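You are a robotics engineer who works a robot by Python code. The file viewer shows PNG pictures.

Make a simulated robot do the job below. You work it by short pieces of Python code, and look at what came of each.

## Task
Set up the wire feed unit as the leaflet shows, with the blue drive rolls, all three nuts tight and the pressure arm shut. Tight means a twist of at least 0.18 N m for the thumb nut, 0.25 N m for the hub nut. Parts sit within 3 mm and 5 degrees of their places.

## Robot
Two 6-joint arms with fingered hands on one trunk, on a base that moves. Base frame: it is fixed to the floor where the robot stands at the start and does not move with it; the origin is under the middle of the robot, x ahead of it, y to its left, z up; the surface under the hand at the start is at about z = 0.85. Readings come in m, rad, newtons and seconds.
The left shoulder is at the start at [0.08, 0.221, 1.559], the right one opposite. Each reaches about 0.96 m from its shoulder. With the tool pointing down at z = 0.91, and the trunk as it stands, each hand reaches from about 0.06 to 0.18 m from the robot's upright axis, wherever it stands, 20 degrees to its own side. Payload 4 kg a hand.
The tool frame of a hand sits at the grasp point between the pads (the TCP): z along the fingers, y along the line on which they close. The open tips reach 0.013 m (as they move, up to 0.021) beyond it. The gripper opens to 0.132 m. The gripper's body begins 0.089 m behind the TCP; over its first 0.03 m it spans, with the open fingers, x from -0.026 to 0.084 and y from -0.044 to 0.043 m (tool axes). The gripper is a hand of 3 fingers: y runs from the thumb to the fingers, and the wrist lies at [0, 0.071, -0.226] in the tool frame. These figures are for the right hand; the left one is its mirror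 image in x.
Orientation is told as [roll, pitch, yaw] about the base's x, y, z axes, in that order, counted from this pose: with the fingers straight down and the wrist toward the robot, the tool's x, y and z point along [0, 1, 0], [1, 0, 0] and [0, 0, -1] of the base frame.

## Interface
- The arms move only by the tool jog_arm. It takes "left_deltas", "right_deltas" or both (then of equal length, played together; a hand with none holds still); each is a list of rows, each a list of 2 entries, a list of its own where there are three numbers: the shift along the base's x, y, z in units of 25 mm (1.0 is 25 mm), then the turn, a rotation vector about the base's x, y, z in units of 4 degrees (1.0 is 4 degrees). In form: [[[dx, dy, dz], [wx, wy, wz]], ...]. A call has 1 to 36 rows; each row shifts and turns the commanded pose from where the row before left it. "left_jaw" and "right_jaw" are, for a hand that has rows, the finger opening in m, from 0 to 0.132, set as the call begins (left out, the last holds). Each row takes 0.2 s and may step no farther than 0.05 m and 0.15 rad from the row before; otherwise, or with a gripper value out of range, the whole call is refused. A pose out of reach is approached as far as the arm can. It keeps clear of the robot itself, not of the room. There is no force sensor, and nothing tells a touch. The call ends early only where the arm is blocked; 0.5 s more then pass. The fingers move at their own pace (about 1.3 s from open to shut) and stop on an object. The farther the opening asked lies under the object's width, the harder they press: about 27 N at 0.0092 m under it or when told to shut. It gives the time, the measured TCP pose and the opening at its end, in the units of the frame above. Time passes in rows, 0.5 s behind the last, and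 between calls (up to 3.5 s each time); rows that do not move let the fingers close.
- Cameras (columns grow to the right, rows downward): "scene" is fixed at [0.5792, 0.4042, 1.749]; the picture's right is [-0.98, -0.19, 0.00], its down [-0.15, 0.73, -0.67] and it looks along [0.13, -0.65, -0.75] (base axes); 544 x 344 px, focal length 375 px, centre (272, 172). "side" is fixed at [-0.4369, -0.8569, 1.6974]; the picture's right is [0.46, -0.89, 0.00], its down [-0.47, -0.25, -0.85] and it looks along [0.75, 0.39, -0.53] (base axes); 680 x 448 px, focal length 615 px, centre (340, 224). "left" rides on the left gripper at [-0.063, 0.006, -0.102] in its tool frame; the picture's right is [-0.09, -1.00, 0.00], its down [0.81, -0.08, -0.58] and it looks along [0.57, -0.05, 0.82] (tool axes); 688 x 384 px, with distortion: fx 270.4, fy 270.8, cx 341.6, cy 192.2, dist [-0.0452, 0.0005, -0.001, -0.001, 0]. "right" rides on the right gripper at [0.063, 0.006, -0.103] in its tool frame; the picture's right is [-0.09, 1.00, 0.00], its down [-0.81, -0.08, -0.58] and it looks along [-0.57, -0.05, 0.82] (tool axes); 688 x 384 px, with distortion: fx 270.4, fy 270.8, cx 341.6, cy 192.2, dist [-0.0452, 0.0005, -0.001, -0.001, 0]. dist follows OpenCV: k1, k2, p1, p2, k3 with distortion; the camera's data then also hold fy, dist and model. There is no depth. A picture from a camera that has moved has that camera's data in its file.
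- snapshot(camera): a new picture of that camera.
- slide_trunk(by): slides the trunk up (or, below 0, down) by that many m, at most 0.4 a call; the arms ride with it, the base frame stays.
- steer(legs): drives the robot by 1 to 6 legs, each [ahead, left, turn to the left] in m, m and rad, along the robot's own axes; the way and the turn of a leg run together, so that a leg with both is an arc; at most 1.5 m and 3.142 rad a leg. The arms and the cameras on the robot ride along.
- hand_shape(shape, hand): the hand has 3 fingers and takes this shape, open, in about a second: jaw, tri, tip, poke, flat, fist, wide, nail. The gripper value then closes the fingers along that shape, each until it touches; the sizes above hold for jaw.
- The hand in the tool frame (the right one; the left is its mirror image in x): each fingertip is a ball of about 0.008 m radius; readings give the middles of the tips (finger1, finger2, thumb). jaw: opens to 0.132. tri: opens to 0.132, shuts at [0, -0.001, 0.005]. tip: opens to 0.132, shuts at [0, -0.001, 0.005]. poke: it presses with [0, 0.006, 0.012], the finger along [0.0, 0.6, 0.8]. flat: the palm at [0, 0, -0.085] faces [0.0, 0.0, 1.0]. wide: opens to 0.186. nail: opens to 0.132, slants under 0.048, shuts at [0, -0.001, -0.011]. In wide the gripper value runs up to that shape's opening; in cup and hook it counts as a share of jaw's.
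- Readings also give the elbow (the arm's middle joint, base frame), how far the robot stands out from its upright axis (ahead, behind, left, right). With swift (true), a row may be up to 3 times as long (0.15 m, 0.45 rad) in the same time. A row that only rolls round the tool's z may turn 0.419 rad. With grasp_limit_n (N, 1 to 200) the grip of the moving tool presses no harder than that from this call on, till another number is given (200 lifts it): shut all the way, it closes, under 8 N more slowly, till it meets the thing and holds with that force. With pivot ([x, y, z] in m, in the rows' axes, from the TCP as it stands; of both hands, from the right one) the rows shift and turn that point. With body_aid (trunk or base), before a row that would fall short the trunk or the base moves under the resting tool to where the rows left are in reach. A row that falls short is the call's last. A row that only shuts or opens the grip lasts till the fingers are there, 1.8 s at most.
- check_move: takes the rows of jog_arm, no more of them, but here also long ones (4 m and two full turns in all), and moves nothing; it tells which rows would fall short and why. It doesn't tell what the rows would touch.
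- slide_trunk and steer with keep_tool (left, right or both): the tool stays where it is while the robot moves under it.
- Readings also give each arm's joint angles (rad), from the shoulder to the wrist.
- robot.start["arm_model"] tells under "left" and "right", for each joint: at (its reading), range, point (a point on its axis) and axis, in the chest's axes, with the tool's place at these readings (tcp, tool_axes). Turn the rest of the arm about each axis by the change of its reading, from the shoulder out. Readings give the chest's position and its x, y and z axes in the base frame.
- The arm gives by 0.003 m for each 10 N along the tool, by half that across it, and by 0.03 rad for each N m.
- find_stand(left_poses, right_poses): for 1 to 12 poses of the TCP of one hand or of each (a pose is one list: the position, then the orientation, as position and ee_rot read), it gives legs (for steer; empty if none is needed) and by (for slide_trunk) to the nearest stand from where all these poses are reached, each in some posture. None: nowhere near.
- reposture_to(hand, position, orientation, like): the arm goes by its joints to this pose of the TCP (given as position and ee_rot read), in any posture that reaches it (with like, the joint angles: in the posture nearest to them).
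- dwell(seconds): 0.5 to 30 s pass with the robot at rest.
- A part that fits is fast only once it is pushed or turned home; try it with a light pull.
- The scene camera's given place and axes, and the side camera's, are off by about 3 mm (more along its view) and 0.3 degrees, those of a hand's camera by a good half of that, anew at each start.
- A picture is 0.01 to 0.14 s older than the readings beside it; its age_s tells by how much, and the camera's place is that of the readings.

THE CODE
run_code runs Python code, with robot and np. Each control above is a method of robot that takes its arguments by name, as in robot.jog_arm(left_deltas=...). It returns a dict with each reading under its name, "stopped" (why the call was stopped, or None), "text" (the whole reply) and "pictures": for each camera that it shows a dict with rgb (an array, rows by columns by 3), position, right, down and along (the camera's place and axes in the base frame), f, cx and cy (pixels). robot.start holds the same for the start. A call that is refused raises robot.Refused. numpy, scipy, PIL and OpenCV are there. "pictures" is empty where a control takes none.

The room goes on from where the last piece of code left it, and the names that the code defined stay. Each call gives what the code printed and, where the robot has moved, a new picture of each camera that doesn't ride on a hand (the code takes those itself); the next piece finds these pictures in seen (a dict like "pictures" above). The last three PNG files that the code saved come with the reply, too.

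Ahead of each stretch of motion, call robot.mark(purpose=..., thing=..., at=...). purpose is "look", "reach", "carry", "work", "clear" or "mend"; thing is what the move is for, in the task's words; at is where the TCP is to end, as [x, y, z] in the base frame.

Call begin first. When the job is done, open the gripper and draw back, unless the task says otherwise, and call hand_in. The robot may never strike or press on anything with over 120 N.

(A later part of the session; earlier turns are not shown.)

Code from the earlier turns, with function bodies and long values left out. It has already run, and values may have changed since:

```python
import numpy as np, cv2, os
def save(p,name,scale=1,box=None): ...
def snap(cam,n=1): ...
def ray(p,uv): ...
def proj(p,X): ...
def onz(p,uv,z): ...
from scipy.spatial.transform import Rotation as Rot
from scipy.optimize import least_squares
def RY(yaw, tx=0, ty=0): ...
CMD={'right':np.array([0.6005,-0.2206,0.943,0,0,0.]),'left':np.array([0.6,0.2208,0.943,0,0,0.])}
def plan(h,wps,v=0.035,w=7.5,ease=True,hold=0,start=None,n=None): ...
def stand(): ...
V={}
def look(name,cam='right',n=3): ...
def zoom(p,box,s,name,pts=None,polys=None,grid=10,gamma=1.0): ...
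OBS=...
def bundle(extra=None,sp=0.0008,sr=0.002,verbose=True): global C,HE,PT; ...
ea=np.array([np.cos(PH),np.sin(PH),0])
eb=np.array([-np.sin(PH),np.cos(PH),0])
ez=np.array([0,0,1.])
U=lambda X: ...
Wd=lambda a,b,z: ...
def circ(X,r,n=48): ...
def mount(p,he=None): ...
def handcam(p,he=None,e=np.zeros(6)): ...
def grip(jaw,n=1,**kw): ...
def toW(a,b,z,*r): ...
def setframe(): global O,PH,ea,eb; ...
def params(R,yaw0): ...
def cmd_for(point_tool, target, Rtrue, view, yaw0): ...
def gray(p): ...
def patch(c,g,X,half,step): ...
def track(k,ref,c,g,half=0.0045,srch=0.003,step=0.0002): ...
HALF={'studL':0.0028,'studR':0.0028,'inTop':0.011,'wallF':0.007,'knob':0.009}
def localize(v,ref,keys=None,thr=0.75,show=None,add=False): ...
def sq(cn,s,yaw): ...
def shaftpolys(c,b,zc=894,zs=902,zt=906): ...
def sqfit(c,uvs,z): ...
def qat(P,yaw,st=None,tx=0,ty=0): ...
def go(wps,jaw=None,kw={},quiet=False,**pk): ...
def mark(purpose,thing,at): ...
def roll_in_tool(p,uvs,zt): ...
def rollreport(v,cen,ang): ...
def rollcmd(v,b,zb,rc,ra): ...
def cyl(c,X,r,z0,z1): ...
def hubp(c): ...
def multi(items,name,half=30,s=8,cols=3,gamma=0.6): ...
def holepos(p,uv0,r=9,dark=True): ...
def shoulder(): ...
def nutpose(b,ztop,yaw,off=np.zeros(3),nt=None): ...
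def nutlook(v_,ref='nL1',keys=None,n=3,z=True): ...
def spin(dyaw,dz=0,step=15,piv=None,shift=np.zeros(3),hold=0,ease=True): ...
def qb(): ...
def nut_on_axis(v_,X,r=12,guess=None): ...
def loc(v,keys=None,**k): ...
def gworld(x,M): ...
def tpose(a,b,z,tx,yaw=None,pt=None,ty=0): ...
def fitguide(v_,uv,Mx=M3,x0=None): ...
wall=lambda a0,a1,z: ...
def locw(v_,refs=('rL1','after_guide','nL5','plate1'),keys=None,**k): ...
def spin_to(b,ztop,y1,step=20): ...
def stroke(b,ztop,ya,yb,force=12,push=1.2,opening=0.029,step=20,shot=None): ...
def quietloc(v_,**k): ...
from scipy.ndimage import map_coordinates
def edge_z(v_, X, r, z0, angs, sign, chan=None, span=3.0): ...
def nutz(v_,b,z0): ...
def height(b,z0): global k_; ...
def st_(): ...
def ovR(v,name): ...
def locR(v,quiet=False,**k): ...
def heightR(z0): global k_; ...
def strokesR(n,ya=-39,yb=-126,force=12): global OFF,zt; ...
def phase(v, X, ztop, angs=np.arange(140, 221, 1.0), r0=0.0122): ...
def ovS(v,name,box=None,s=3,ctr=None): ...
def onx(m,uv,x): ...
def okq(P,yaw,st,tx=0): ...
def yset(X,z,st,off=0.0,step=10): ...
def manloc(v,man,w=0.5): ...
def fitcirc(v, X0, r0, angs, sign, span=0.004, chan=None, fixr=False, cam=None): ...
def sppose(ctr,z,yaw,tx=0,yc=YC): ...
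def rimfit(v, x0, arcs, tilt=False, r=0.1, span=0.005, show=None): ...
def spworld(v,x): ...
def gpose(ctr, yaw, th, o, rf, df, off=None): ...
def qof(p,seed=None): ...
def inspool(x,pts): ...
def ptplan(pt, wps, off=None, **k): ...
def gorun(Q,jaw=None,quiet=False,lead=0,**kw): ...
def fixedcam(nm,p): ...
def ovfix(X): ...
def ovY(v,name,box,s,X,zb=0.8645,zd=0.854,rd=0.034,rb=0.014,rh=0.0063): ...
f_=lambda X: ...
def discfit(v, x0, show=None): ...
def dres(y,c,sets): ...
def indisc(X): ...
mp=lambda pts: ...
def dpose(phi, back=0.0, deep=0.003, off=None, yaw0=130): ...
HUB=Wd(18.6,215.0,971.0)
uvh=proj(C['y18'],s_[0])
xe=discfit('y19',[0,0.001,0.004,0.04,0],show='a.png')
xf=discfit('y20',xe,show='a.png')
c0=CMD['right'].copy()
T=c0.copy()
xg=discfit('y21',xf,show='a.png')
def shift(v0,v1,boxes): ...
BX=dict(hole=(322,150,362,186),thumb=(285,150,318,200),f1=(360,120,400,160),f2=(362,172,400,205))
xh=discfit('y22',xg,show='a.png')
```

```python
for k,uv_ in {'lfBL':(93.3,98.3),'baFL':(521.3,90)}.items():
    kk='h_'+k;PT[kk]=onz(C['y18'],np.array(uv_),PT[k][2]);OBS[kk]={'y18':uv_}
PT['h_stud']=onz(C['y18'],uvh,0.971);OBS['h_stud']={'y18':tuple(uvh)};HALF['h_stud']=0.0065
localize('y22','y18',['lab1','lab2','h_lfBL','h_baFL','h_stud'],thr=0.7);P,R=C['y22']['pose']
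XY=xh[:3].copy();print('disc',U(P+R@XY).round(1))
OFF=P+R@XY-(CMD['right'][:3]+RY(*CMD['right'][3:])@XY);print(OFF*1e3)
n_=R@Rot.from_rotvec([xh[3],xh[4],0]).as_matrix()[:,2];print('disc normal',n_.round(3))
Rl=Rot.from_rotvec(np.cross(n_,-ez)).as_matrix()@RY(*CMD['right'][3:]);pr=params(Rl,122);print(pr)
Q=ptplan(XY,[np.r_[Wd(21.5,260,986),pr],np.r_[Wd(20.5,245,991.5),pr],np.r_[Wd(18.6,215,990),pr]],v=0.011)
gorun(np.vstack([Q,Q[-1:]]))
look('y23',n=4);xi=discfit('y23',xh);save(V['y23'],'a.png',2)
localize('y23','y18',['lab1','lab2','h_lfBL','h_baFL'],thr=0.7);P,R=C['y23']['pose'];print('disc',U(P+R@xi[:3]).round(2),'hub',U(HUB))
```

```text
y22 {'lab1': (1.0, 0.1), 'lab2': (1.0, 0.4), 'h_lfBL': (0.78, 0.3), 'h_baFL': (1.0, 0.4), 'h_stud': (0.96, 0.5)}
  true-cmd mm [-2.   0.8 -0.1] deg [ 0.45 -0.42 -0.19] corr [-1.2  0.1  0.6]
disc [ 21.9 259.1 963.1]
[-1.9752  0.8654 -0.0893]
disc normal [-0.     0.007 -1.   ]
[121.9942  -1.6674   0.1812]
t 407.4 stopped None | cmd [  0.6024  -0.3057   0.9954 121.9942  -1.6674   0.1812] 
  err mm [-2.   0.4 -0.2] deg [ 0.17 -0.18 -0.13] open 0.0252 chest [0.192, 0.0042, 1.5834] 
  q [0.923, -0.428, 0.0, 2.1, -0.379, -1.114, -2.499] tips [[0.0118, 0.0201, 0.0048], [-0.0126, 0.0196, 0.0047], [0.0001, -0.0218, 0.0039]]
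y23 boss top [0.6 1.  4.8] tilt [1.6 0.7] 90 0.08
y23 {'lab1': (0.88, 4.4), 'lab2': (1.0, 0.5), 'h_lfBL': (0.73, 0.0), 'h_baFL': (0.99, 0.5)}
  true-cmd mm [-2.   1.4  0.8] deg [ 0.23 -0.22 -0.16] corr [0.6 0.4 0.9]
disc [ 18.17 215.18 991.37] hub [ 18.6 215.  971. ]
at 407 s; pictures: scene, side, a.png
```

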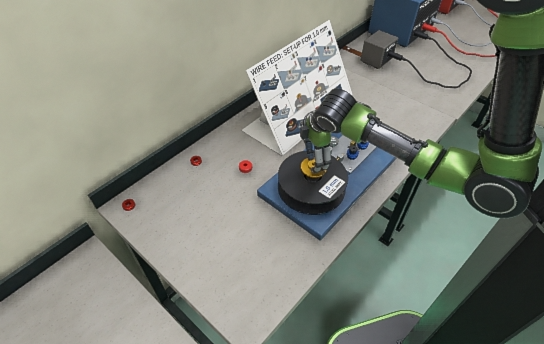

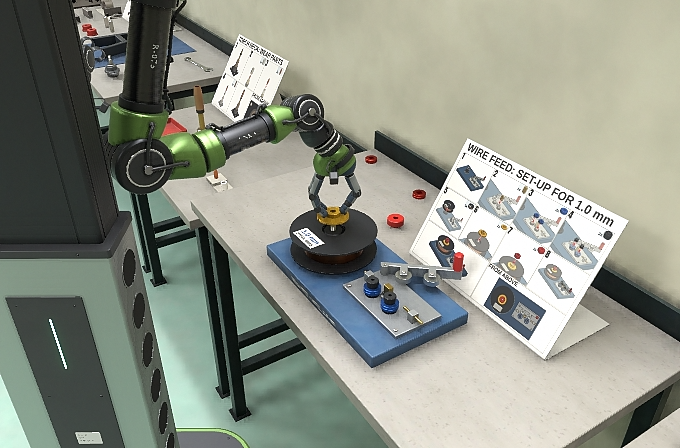

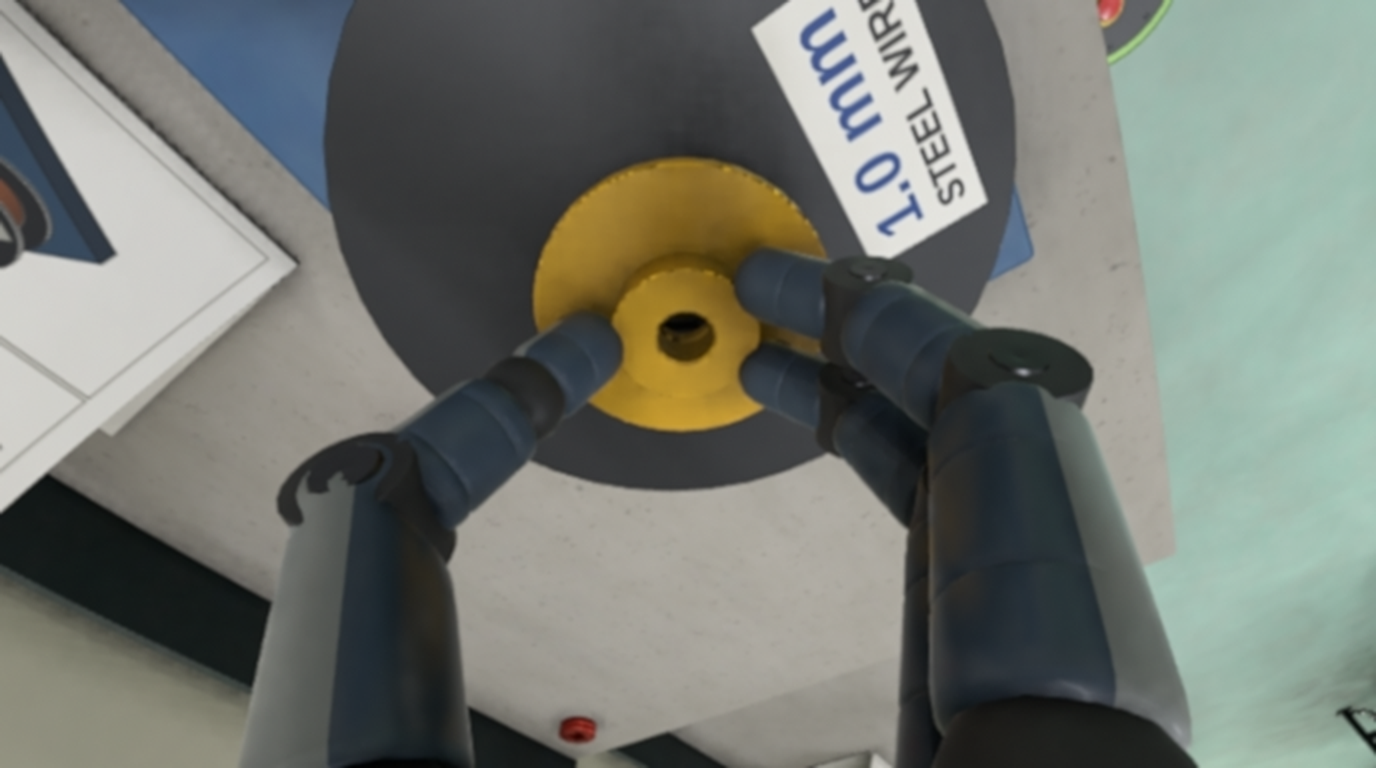

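```python
import inspect
look('y24',n=3)
x=discfit('y24',np.r_[xi[:3],np.radians([1.6,0.7])] if len(xi)==3 else xi,show='a.png')
P,R=localize('y24','y18',['lab1','lab2','h_lfBL','h_baFL','h_stud'],thr=0.7)
print(U(P+R@x[:3]), U(HUB), xi)
save(V['y24'],'b.png') if 'save' in globals() else None
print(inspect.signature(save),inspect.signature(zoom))
```

```text
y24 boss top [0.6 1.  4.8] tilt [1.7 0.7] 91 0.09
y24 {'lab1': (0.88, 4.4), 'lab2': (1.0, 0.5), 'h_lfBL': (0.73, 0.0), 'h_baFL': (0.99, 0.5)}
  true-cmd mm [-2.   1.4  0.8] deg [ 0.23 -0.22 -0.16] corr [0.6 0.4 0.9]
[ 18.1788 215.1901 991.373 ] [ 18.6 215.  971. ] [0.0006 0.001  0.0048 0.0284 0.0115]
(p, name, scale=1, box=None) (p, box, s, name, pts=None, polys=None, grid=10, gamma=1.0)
at 407 s; pictures: a.png, b.png
```

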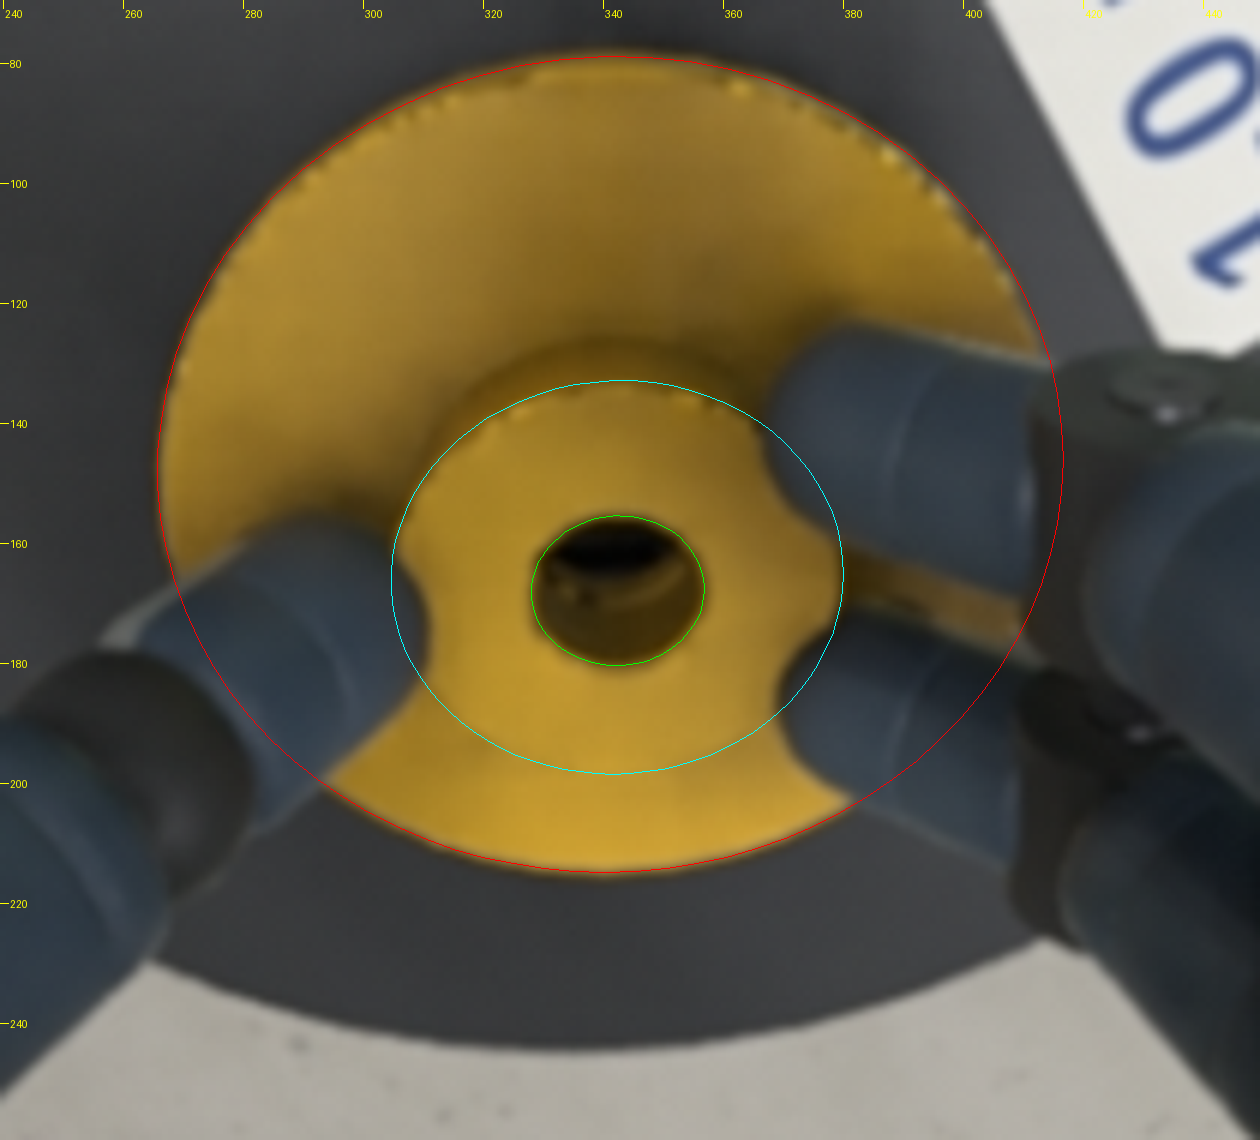

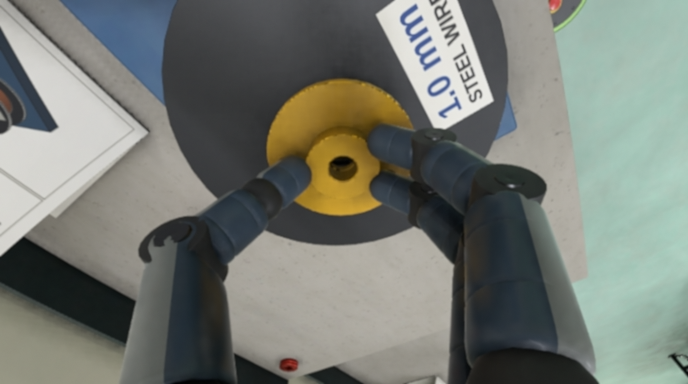

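```python
c=CMD['right'].copy();d=(0.4*ea-0.2*eb)*1e-3
mark('carry','yellow disc',[c[0]-0.002,c[1]+0.0014,0.962])
go([np.r_[c[:3]+d+[0,0,-0.004],c[3:]],np.r_[c[:3]+d+[0,0,-0.011],c[3:]]],v=0.003)
look('y25',n=3)
x=discfit('y25',xi,show='a.png')
```

```text
t 408.8 stopped None | cmd [  0.6026  -0.3061   0.9844 121.9942  -1.6674   0.1812] 
  err mm [-0.8  0.3 -0.1] deg [ 0.17 -0.18 -0.13] open 0.0251 chest [0.192, 0.0043, 1.5834] 
  q [0.927, -0.424, 0.0, 2.063, -0.384, -1.082, -2.489] tips [[0.0118, 0.0201, 0.0048], [-0.0126, 0.0196, 0.0047], [0.0001, -0.0218, 0.0039]]
y25 boss top [0.5 1.2 5.3] tilt [1.4 0.1] 89 0.08
at 409 s; pictures: scene, side, a.png
```

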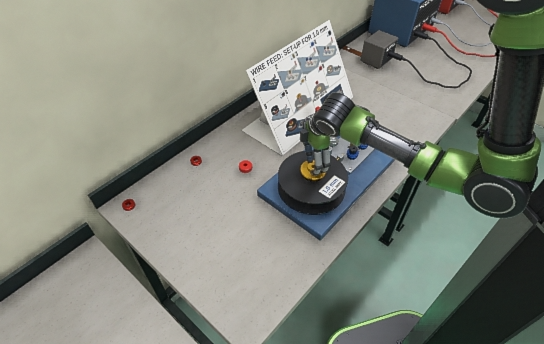

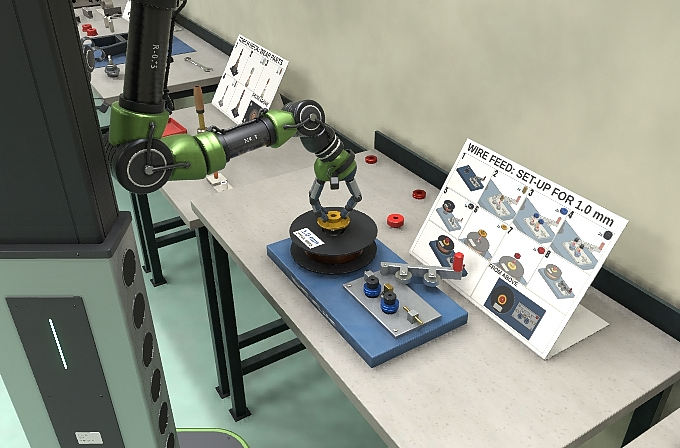

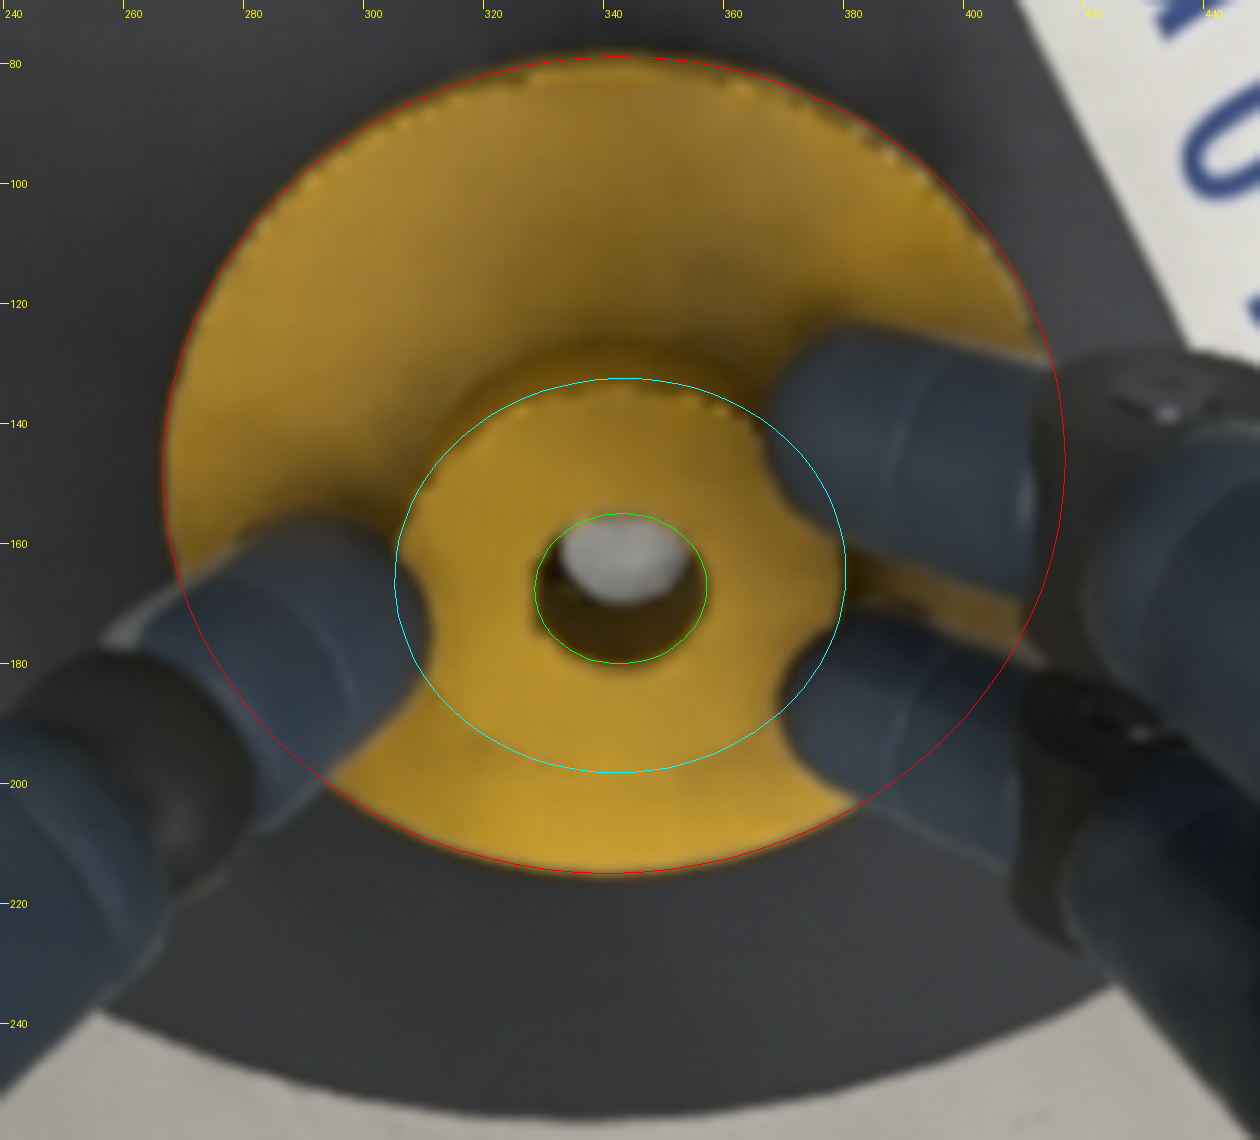

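```python
c=CMD['right'].copy()
go([np.r_[c[:3]+[0,0,-0.0225],c[3:]]],v=0.005)
look('y26',n=3)
x=discfit('y26',x,show='a.png')
P,R=localize('y26','y18',['lab1','lab2','h_lfBL','h_baFL'],thr=0.7)
print(U(P+R@x[:3]))
```

```text
t 410.3 stopped None | cmd [  0.6026  -0.3061   0.9619 121.9942  -1.6674   0.1812] 
  err mm [-1.1 -0.4  0.6] deg [ 0.01 -0.34 -0.02] open 0.0251 chest [0.191, 0.0028, 1.5837] 
  q [0.927, -0.419, 0.0, 1.998, -0.4, -1.025, -2.461] tips [[0.0118, 0.0201, 0.0048], [-0.0126, 0.0196, 0.0047], [0.0001, -0.0218, 0.0039]]
y26 boss top [0.1 1.  6.4] tilt [ 1.4 -1.3] 82 0.08
y26 {'lab1': (0.89, 8.5), 'lab2': (1.0, 0.4), 'h_lfBL': (0.74, 0.1), 'h_baFL': (0.96, 0.7)}
  true-cmd mm [-1.9  0.4  1.4] deg [ 0.17 -0.36 -0.12] corr [-0.5  1.1  0.2]
[ 19.3515 214.6441 956.9601]
at 410 s; pictures: scene, side, a.png
```

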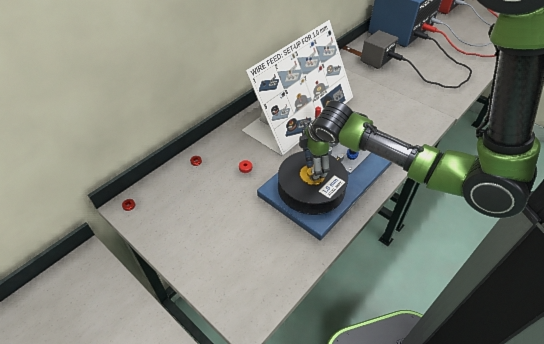

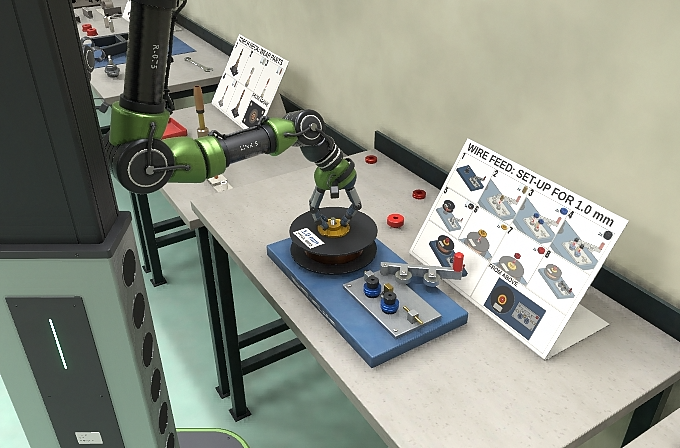

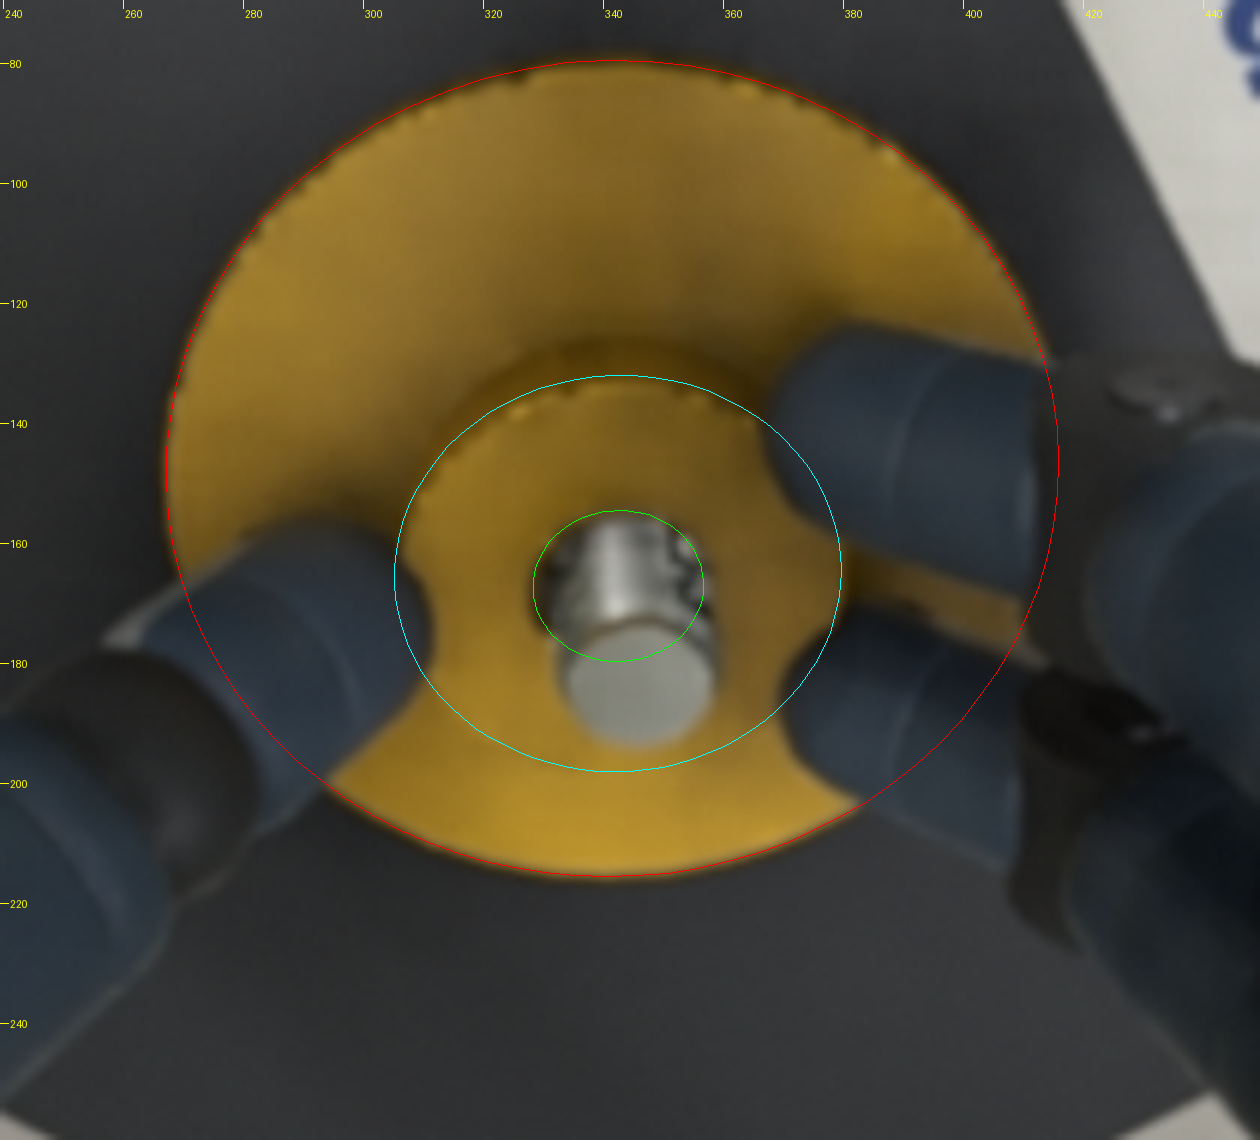

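```python
HN=np.array([0.8169,-0.3695,0.8714])
for z in (0.869,0.92,1.0):
    print(z,yset(HN,z,stand()))
for y in (60,80,100,120,135):
    print(y,qof(np.r_[HN[:2],0.869,y,0,0]))
for y in (30,40,50,60,80,100,120,135,140):
    print(y,qof(np.r_[HUB[:2],0.975,y,0,0]))
s=snap('side',3);zoom(s,(370,195,420,240),16,'a.png')
```

```text
0.869 [[-200, -100], [50, 150]]
0.92 [[-200, -40], [-10, 150]]
1.0 [[-190, -90], [40, 140]]
60 (array([ 0.782 ,  0.5323,  0.    ,  0.5746, -0.6998, -1.3547, -1.1069]), np.float64(1.3724361513165641e-05))
80 (array([ 0.7797,  0.4075,  0.    ,  0.7854, -0.7535, -1.2073, -1.4132]), np.float64(5.698223679280487e-05))
100 (array([ 0.7953,  0.3151,  0.    ,  0.9284, -0.736 , -1.0108, -1.7327]), np.float64(1.5182522914037339e-05))
120 (array([ 0.8294,  0.2483,  0.    ,  1.0254, -0.6133, -0.8039, -2.1188]), np.float64(1.1741541363272502e-05))
135 (array([ 0.8653,  0.2166,  0.    ,  1.0698, -0.4158, -0.673 , -2.4983]), np.float64(1.472603990059062e-05))
30 (array([ 0.8421, -0.1695,  0.    ,  1.8269, -0.6035, -2.063 , -1.0677]), np.float64(2.4408291503446717e-05))
40 (array([ 0.8195, -0.1964,  0.    ,  1.8514, -0.6485, -1.9726, -1.2025]), np.float64(3.435018623859465e-05))
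50 (array([ 0.8016, -0.2259,  0.    ,  1.8774, -0.6798, -1.8739, -1.3314]), np.float64(6.138926102501076e-05))
60 (array([ 0.7892, -0.2574,  0.    ,  1.9042, -0.698 , -1.7677, -1.4574]), np.float64(9.779579351875981e-05))
80 (array([ 0.7857, -0.3231,  0.    ,  1.9564, -0.6938, -1.5359, -1.714 ]), np.float64(8.502938199374369e-07))
100 (array([ 0.8169, -0.3861,  0.    ,  2.0023, -0.6252, -1.2888, -2.0073]), np.float64(2.0784949682417657e-06))
120 (array([ 0.8882, -0.4364,  0.    ,  2.036 , -0.458 , -1.056 , -2.3886]), np.float64(1.997443719066946e-06))
135 (array([ 0.965 , -0.4592,  0.    ,  2.0505, -0.2413, -0.9312, -2.7654]), np.float64(3.878566566817972e-06))
140 (array([ 0.9935, -0.4633,  0.    ,  2.0531, -0.1523, -0.9073, -2.9079]), np.float64(3.2414292311503046e-06))
at 410 s; pictures: a.png
```

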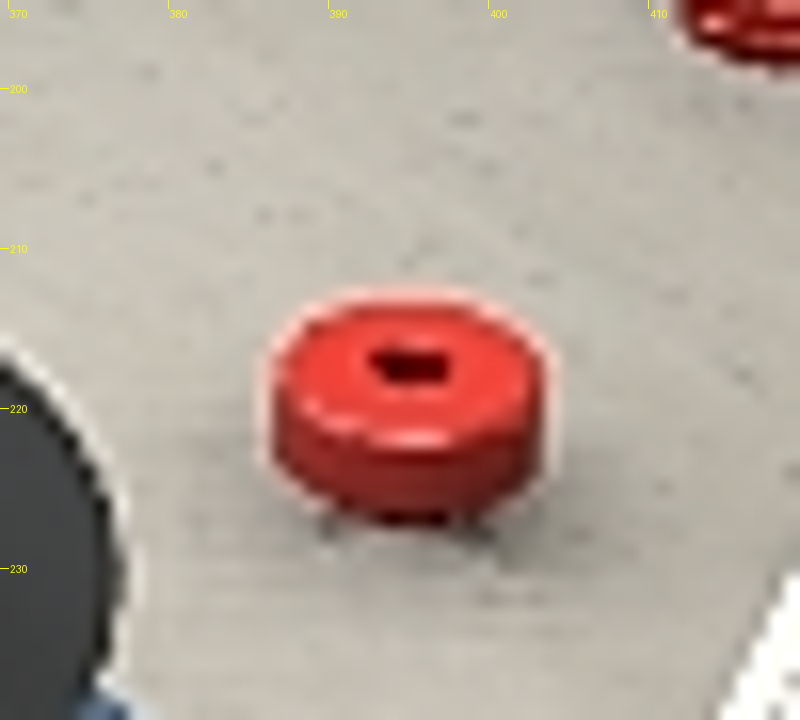

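```python
c=CMD['right'].copy()
mark('clear','yellow disc',[c[0],c[1],1.0])
Q=plan('right',[np.r_[c[:2],0.992,c[3],-1,0]],v=0.015,ease=False)
gorun(Q,jaw=0.066,lead=2,quiet=True)
look('h0',n=3)
tgt=np.r_[HN[:2]-OFF[:2],0.903,105,0,0]
mark('reach','hub nut',[HN[0],HN[1],0.869])
d=tgt[:2]-c[:2]
go([np.r_[c[:2]+0.25*d,1.0,118,0,0],np.r_[c[:2]+0.7*d,0.98,109,0,0],np.r_[c[:2]+0.97*d,0.93,105,0,0],tgt],v=0.035)
look('h1',n=3)
save(V['h0'],'a.png',2);save(V['h1'],'b.png',2)
```

```text
t 415.2 stopped None | cmd [  0.8189  -0.3704   0.903  105.       0.       0.    ] 
  err mm [-2.2  0.4 -2.3] deg [ 0.13 -0.26  0.02] open 0.0662 chest [0.1928, 0.0022, 1.5831] 
  q [0.81, 0.244, 0.0, 1.141, -0.66, -1.051, -1.918] tips [[0.0122, 0.0401, 0.0056], [-0.0121, 0.0405, 0.0051], [-0.0003, -0.0428, 0.0039]]
at 415 s; pictures: scene, side, a.png, b.png
```

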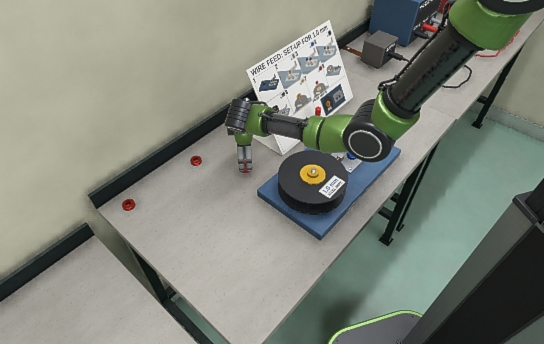

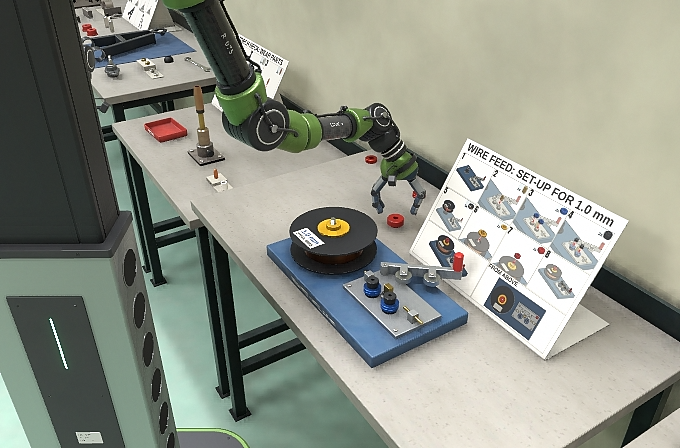

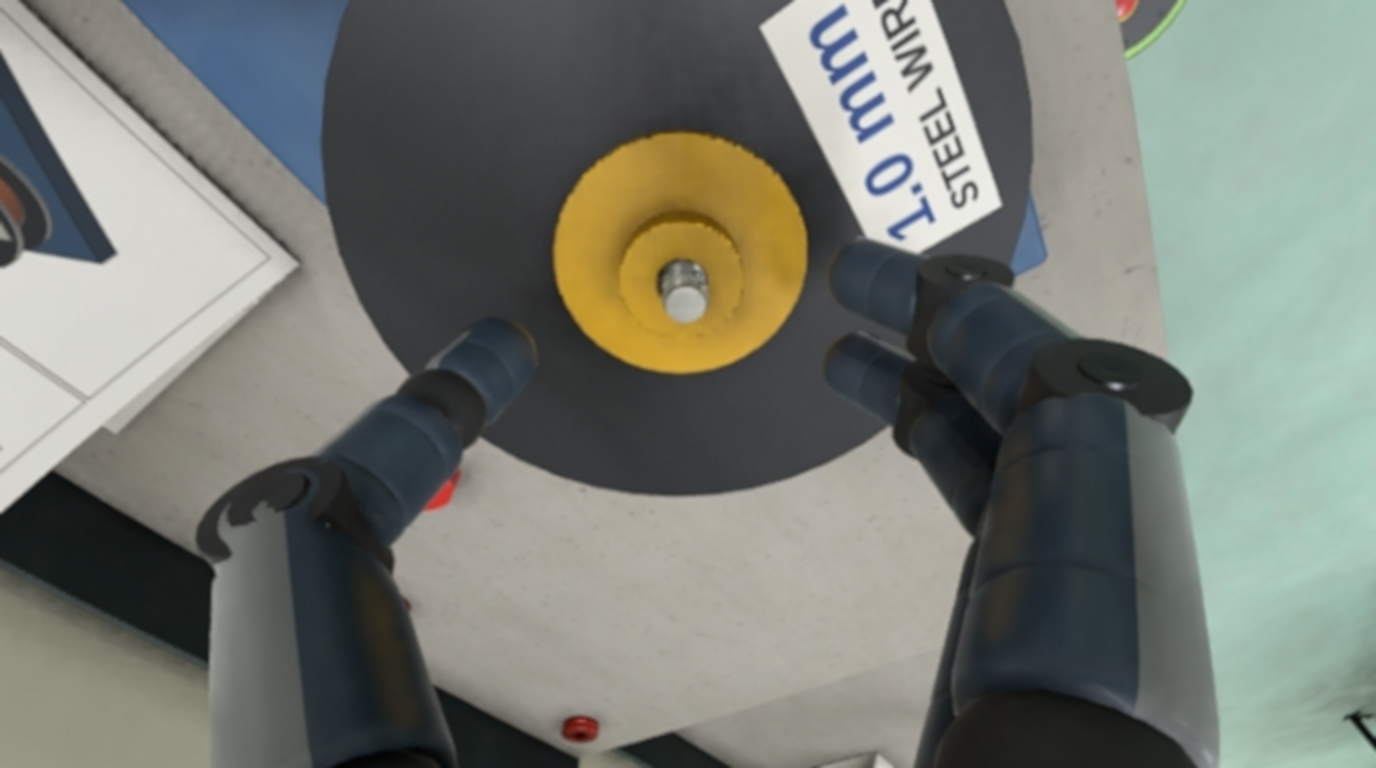

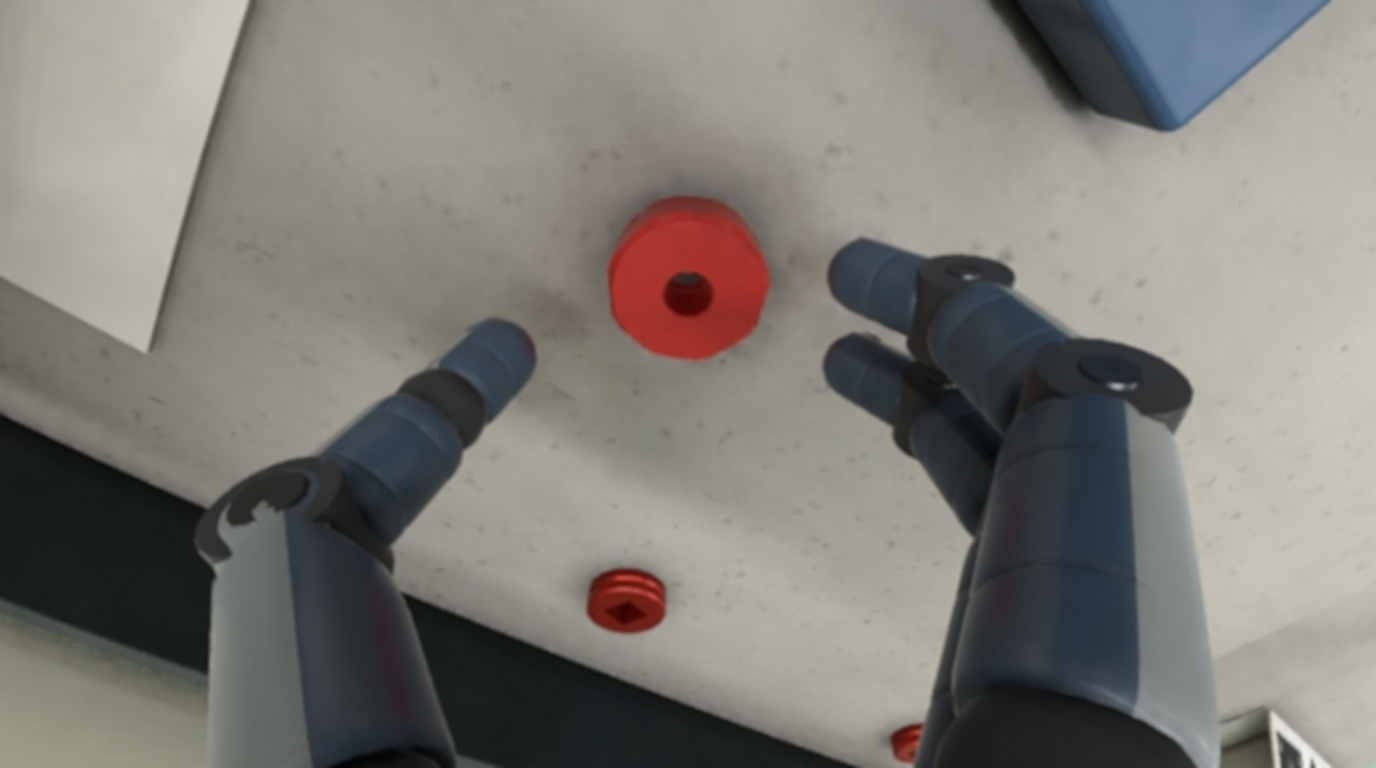

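```python
C['h1']=handcam(V['h1']);c=C['h1']
red=(1,-0.5,-0.5)
X0=onz(c,(344.3,147),0.8714);print(X0)
Xh,rh,n,e=fitcirc('h1',X0,0.0063,np.arange(0,360,10),1,span=0.002,chan=(1,0,0));print(Xh,rh,n,e)
cam=c['position'];az=np.degrees(np.arctan2(Xh[1]-cam[1],Xh[0]-cam[0]))
Xo,ro,n,e=fitcirc('h1',Xh,0.021,az+np.arange(-100,101,4),-1,span=0.003,chan=red);print(Xo,ro,n,e)
P,R=c['pose'];print('in tool',(R.T@(Xh-P)*1e3).round(1))
zoom(V['h1'],(290,85,400,195),10,'a.png',polys=[proj(c,circ(Xh,rh)),proj(c,circ(Xh,0.021)),proj(c,circ(Xh-[0,0,0.015],0.021)),proj(c,circ(Xh-[0,0,0.0214],0.0063))])
```

```text
[ 0.8169 -0.3684  0.8714]
[ 0.8168 -0.3687  0.8714] 0.006428914275228592 36 0.04712240009043054
[ 0.8163 -0.3688  0.8714] 0.020787376899005526 51 0.20252302733558825
in tool [-0.6  1.6 29.4]
at 415 s; pictures: a.png
```

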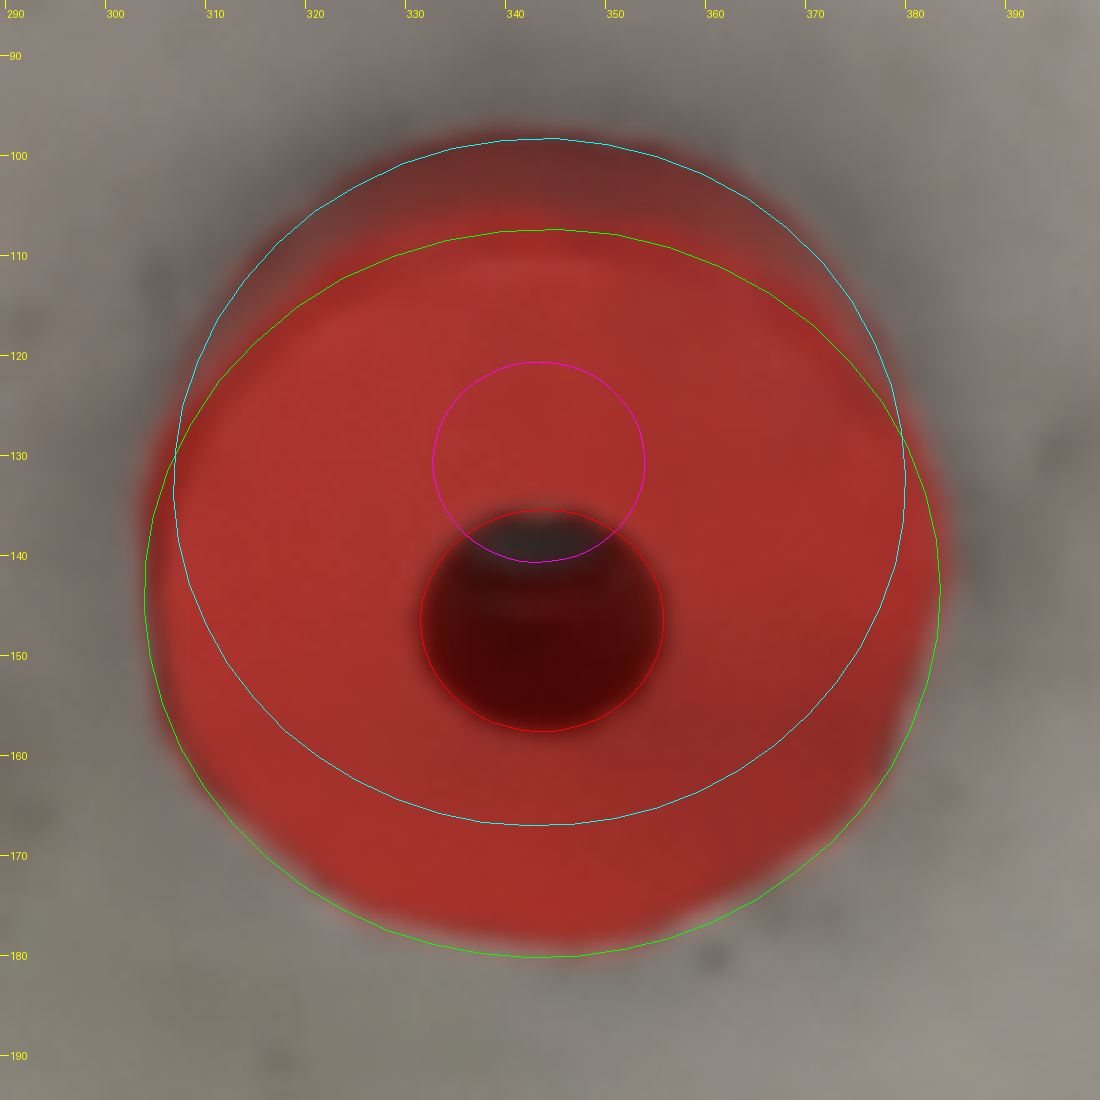

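```python
cm=CMD['right'].copy();xt=R.T@(Xh-P)
d=R@(xt-np.array([0,0.0003,-0.003]));print(d)
tgt=np.r_[cm[:3]+d,cm[3:]]
go([np.r_[cm[:2]+d[:2],cm[2]-0.015,cm[3:]],tgt],v=0.012,jaw=0.056)
look('h2',n=2)
grip(0.0,grasp_limit_n=12)
look('h3',n=3)
def nutfit(v,x0,show=None):
    # hub nut's top centre and tilt in the tool frame: top hole edge, far outline, near bottom edge
    m=mount(V[v]);img=np.asarray(V[v]['rgb']).astype(float);g=img@np.array([1,-.5,-.5]);x=np.array(x0,float);o_=m['position']
    def ring(x,t,rr,dz=0): return x[:3]+(Rot.from_rotvec([x[3],x[4],0]).as_matrix()@np.array([rr*np.cos(t),rr*np.sin(t),0*t*rr+dz])).T
    tt=np.linspace(0,2*np.pi,80)
    pts=[]
    for it in range(2):
        obs=[];rs=np.linspace(-0.002,0.002,61)+0.00643
        for t in np.radians(np.arange(0,360,10)):
            uv=proj(m,ring(x,np.full(61,t),rs,0));dv=np.gradient(map_coordinates(g,[uv[:,1],uv[:,0]],order=3));i=np.argmax(dv)
            if 2<i<58 and dv[i]>0.5: w_=np.clip(dv-0.6*dv[i],0,None)*(abs(np.arange(61)-i)<15);obs.append(ray(m,(uv*w_[:,None]).sum(0)/w_.sum())[1])
        rays=np.array(obs)
        def f(y):
            s=(x[2]-o_[2])/rays[:,2];Y=o_+rays*s[:,None];return (np.hypot(Y[:,0]-y[0],Y[:,1]-y[1])-y[2])*1e3
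        s=least_squares(f,[x[0],x[1],0.0064],loss='cauchy',f_scale=0.3,x_scale=0.001);x[:2]=s.x[:2]
    if show: zoom(V[v],(270,110,420,245),8,show,polys=[proj(m,ring(x,tt,0.00643)),proj(m,ring(x,tt,0.021)),proj(m,ring(x,tt,0.021,0.015)),proj(m,ring(x,tt,0.00643,0.0214))],grid=20)
    print(v,'nut top',(x[:3]*1e3).round(1),'r',(s.x[2]*1e3).round(2),len(obs),np.median(abs(s.fun)).round(2));return x
P2,R2=V['h2']['tcp'];x2=R2.T@(Xh-P2);print(x2)
xa=nutfit('h2',np.r_[x2,0,0],show='a.png');xb=nutfit('h3',np.r_[x2,0,0],show='b.png')
```

```text
[ 0.0004  0.0015 -0.0324]
t 417.2 stopped None | cmd [  0.8193  -0.3689   0.8706 105.       0.       0.    ] 
  err mm [-1.5  1.3 -0.6] deg [ 0.13 -0.26  0.02] open 0.0555 chest [0.1933, 0.0021, 1.5831] 
  q [0.803, 0.281, 0.0, 0.993, -0.705, -0.967, -1.829] tips [[0.0121, 0.0353, 0.0039], [-0.0122, 0.0356, 0.0046], [0.0004, -0.0364, 0.0042]]
t 418.8 stopped None | cmd [  0.8193  -0.3689   0.8706 105.       0.       0.    ] 
  err mm [-1.6  1.4 -0.7] deg [ 0.13 -0.26  0.02] open 0.0364 chest [0.1932, 0.0021, 1.5831] 
  q [0.803, 0.281, 0.0, 0.993, -0.705, -0.967, -1.829] tips [[0.0124, 0.0276, 0.0055], [-0.0114, 0.0267, 0.0047], [-0.0001, -0.0254, 0.0045]]
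[ 0.0012 -0.0008 -0.0014]
h2 nut top [ 0.8 -0.4 -1.4] r 6.31 36 0.12
h3 nut top [ 0.5  2.8 -1.4] r 6.35 36 0.11
at 419 s; pictures: scene, side, a.png, b.png
```

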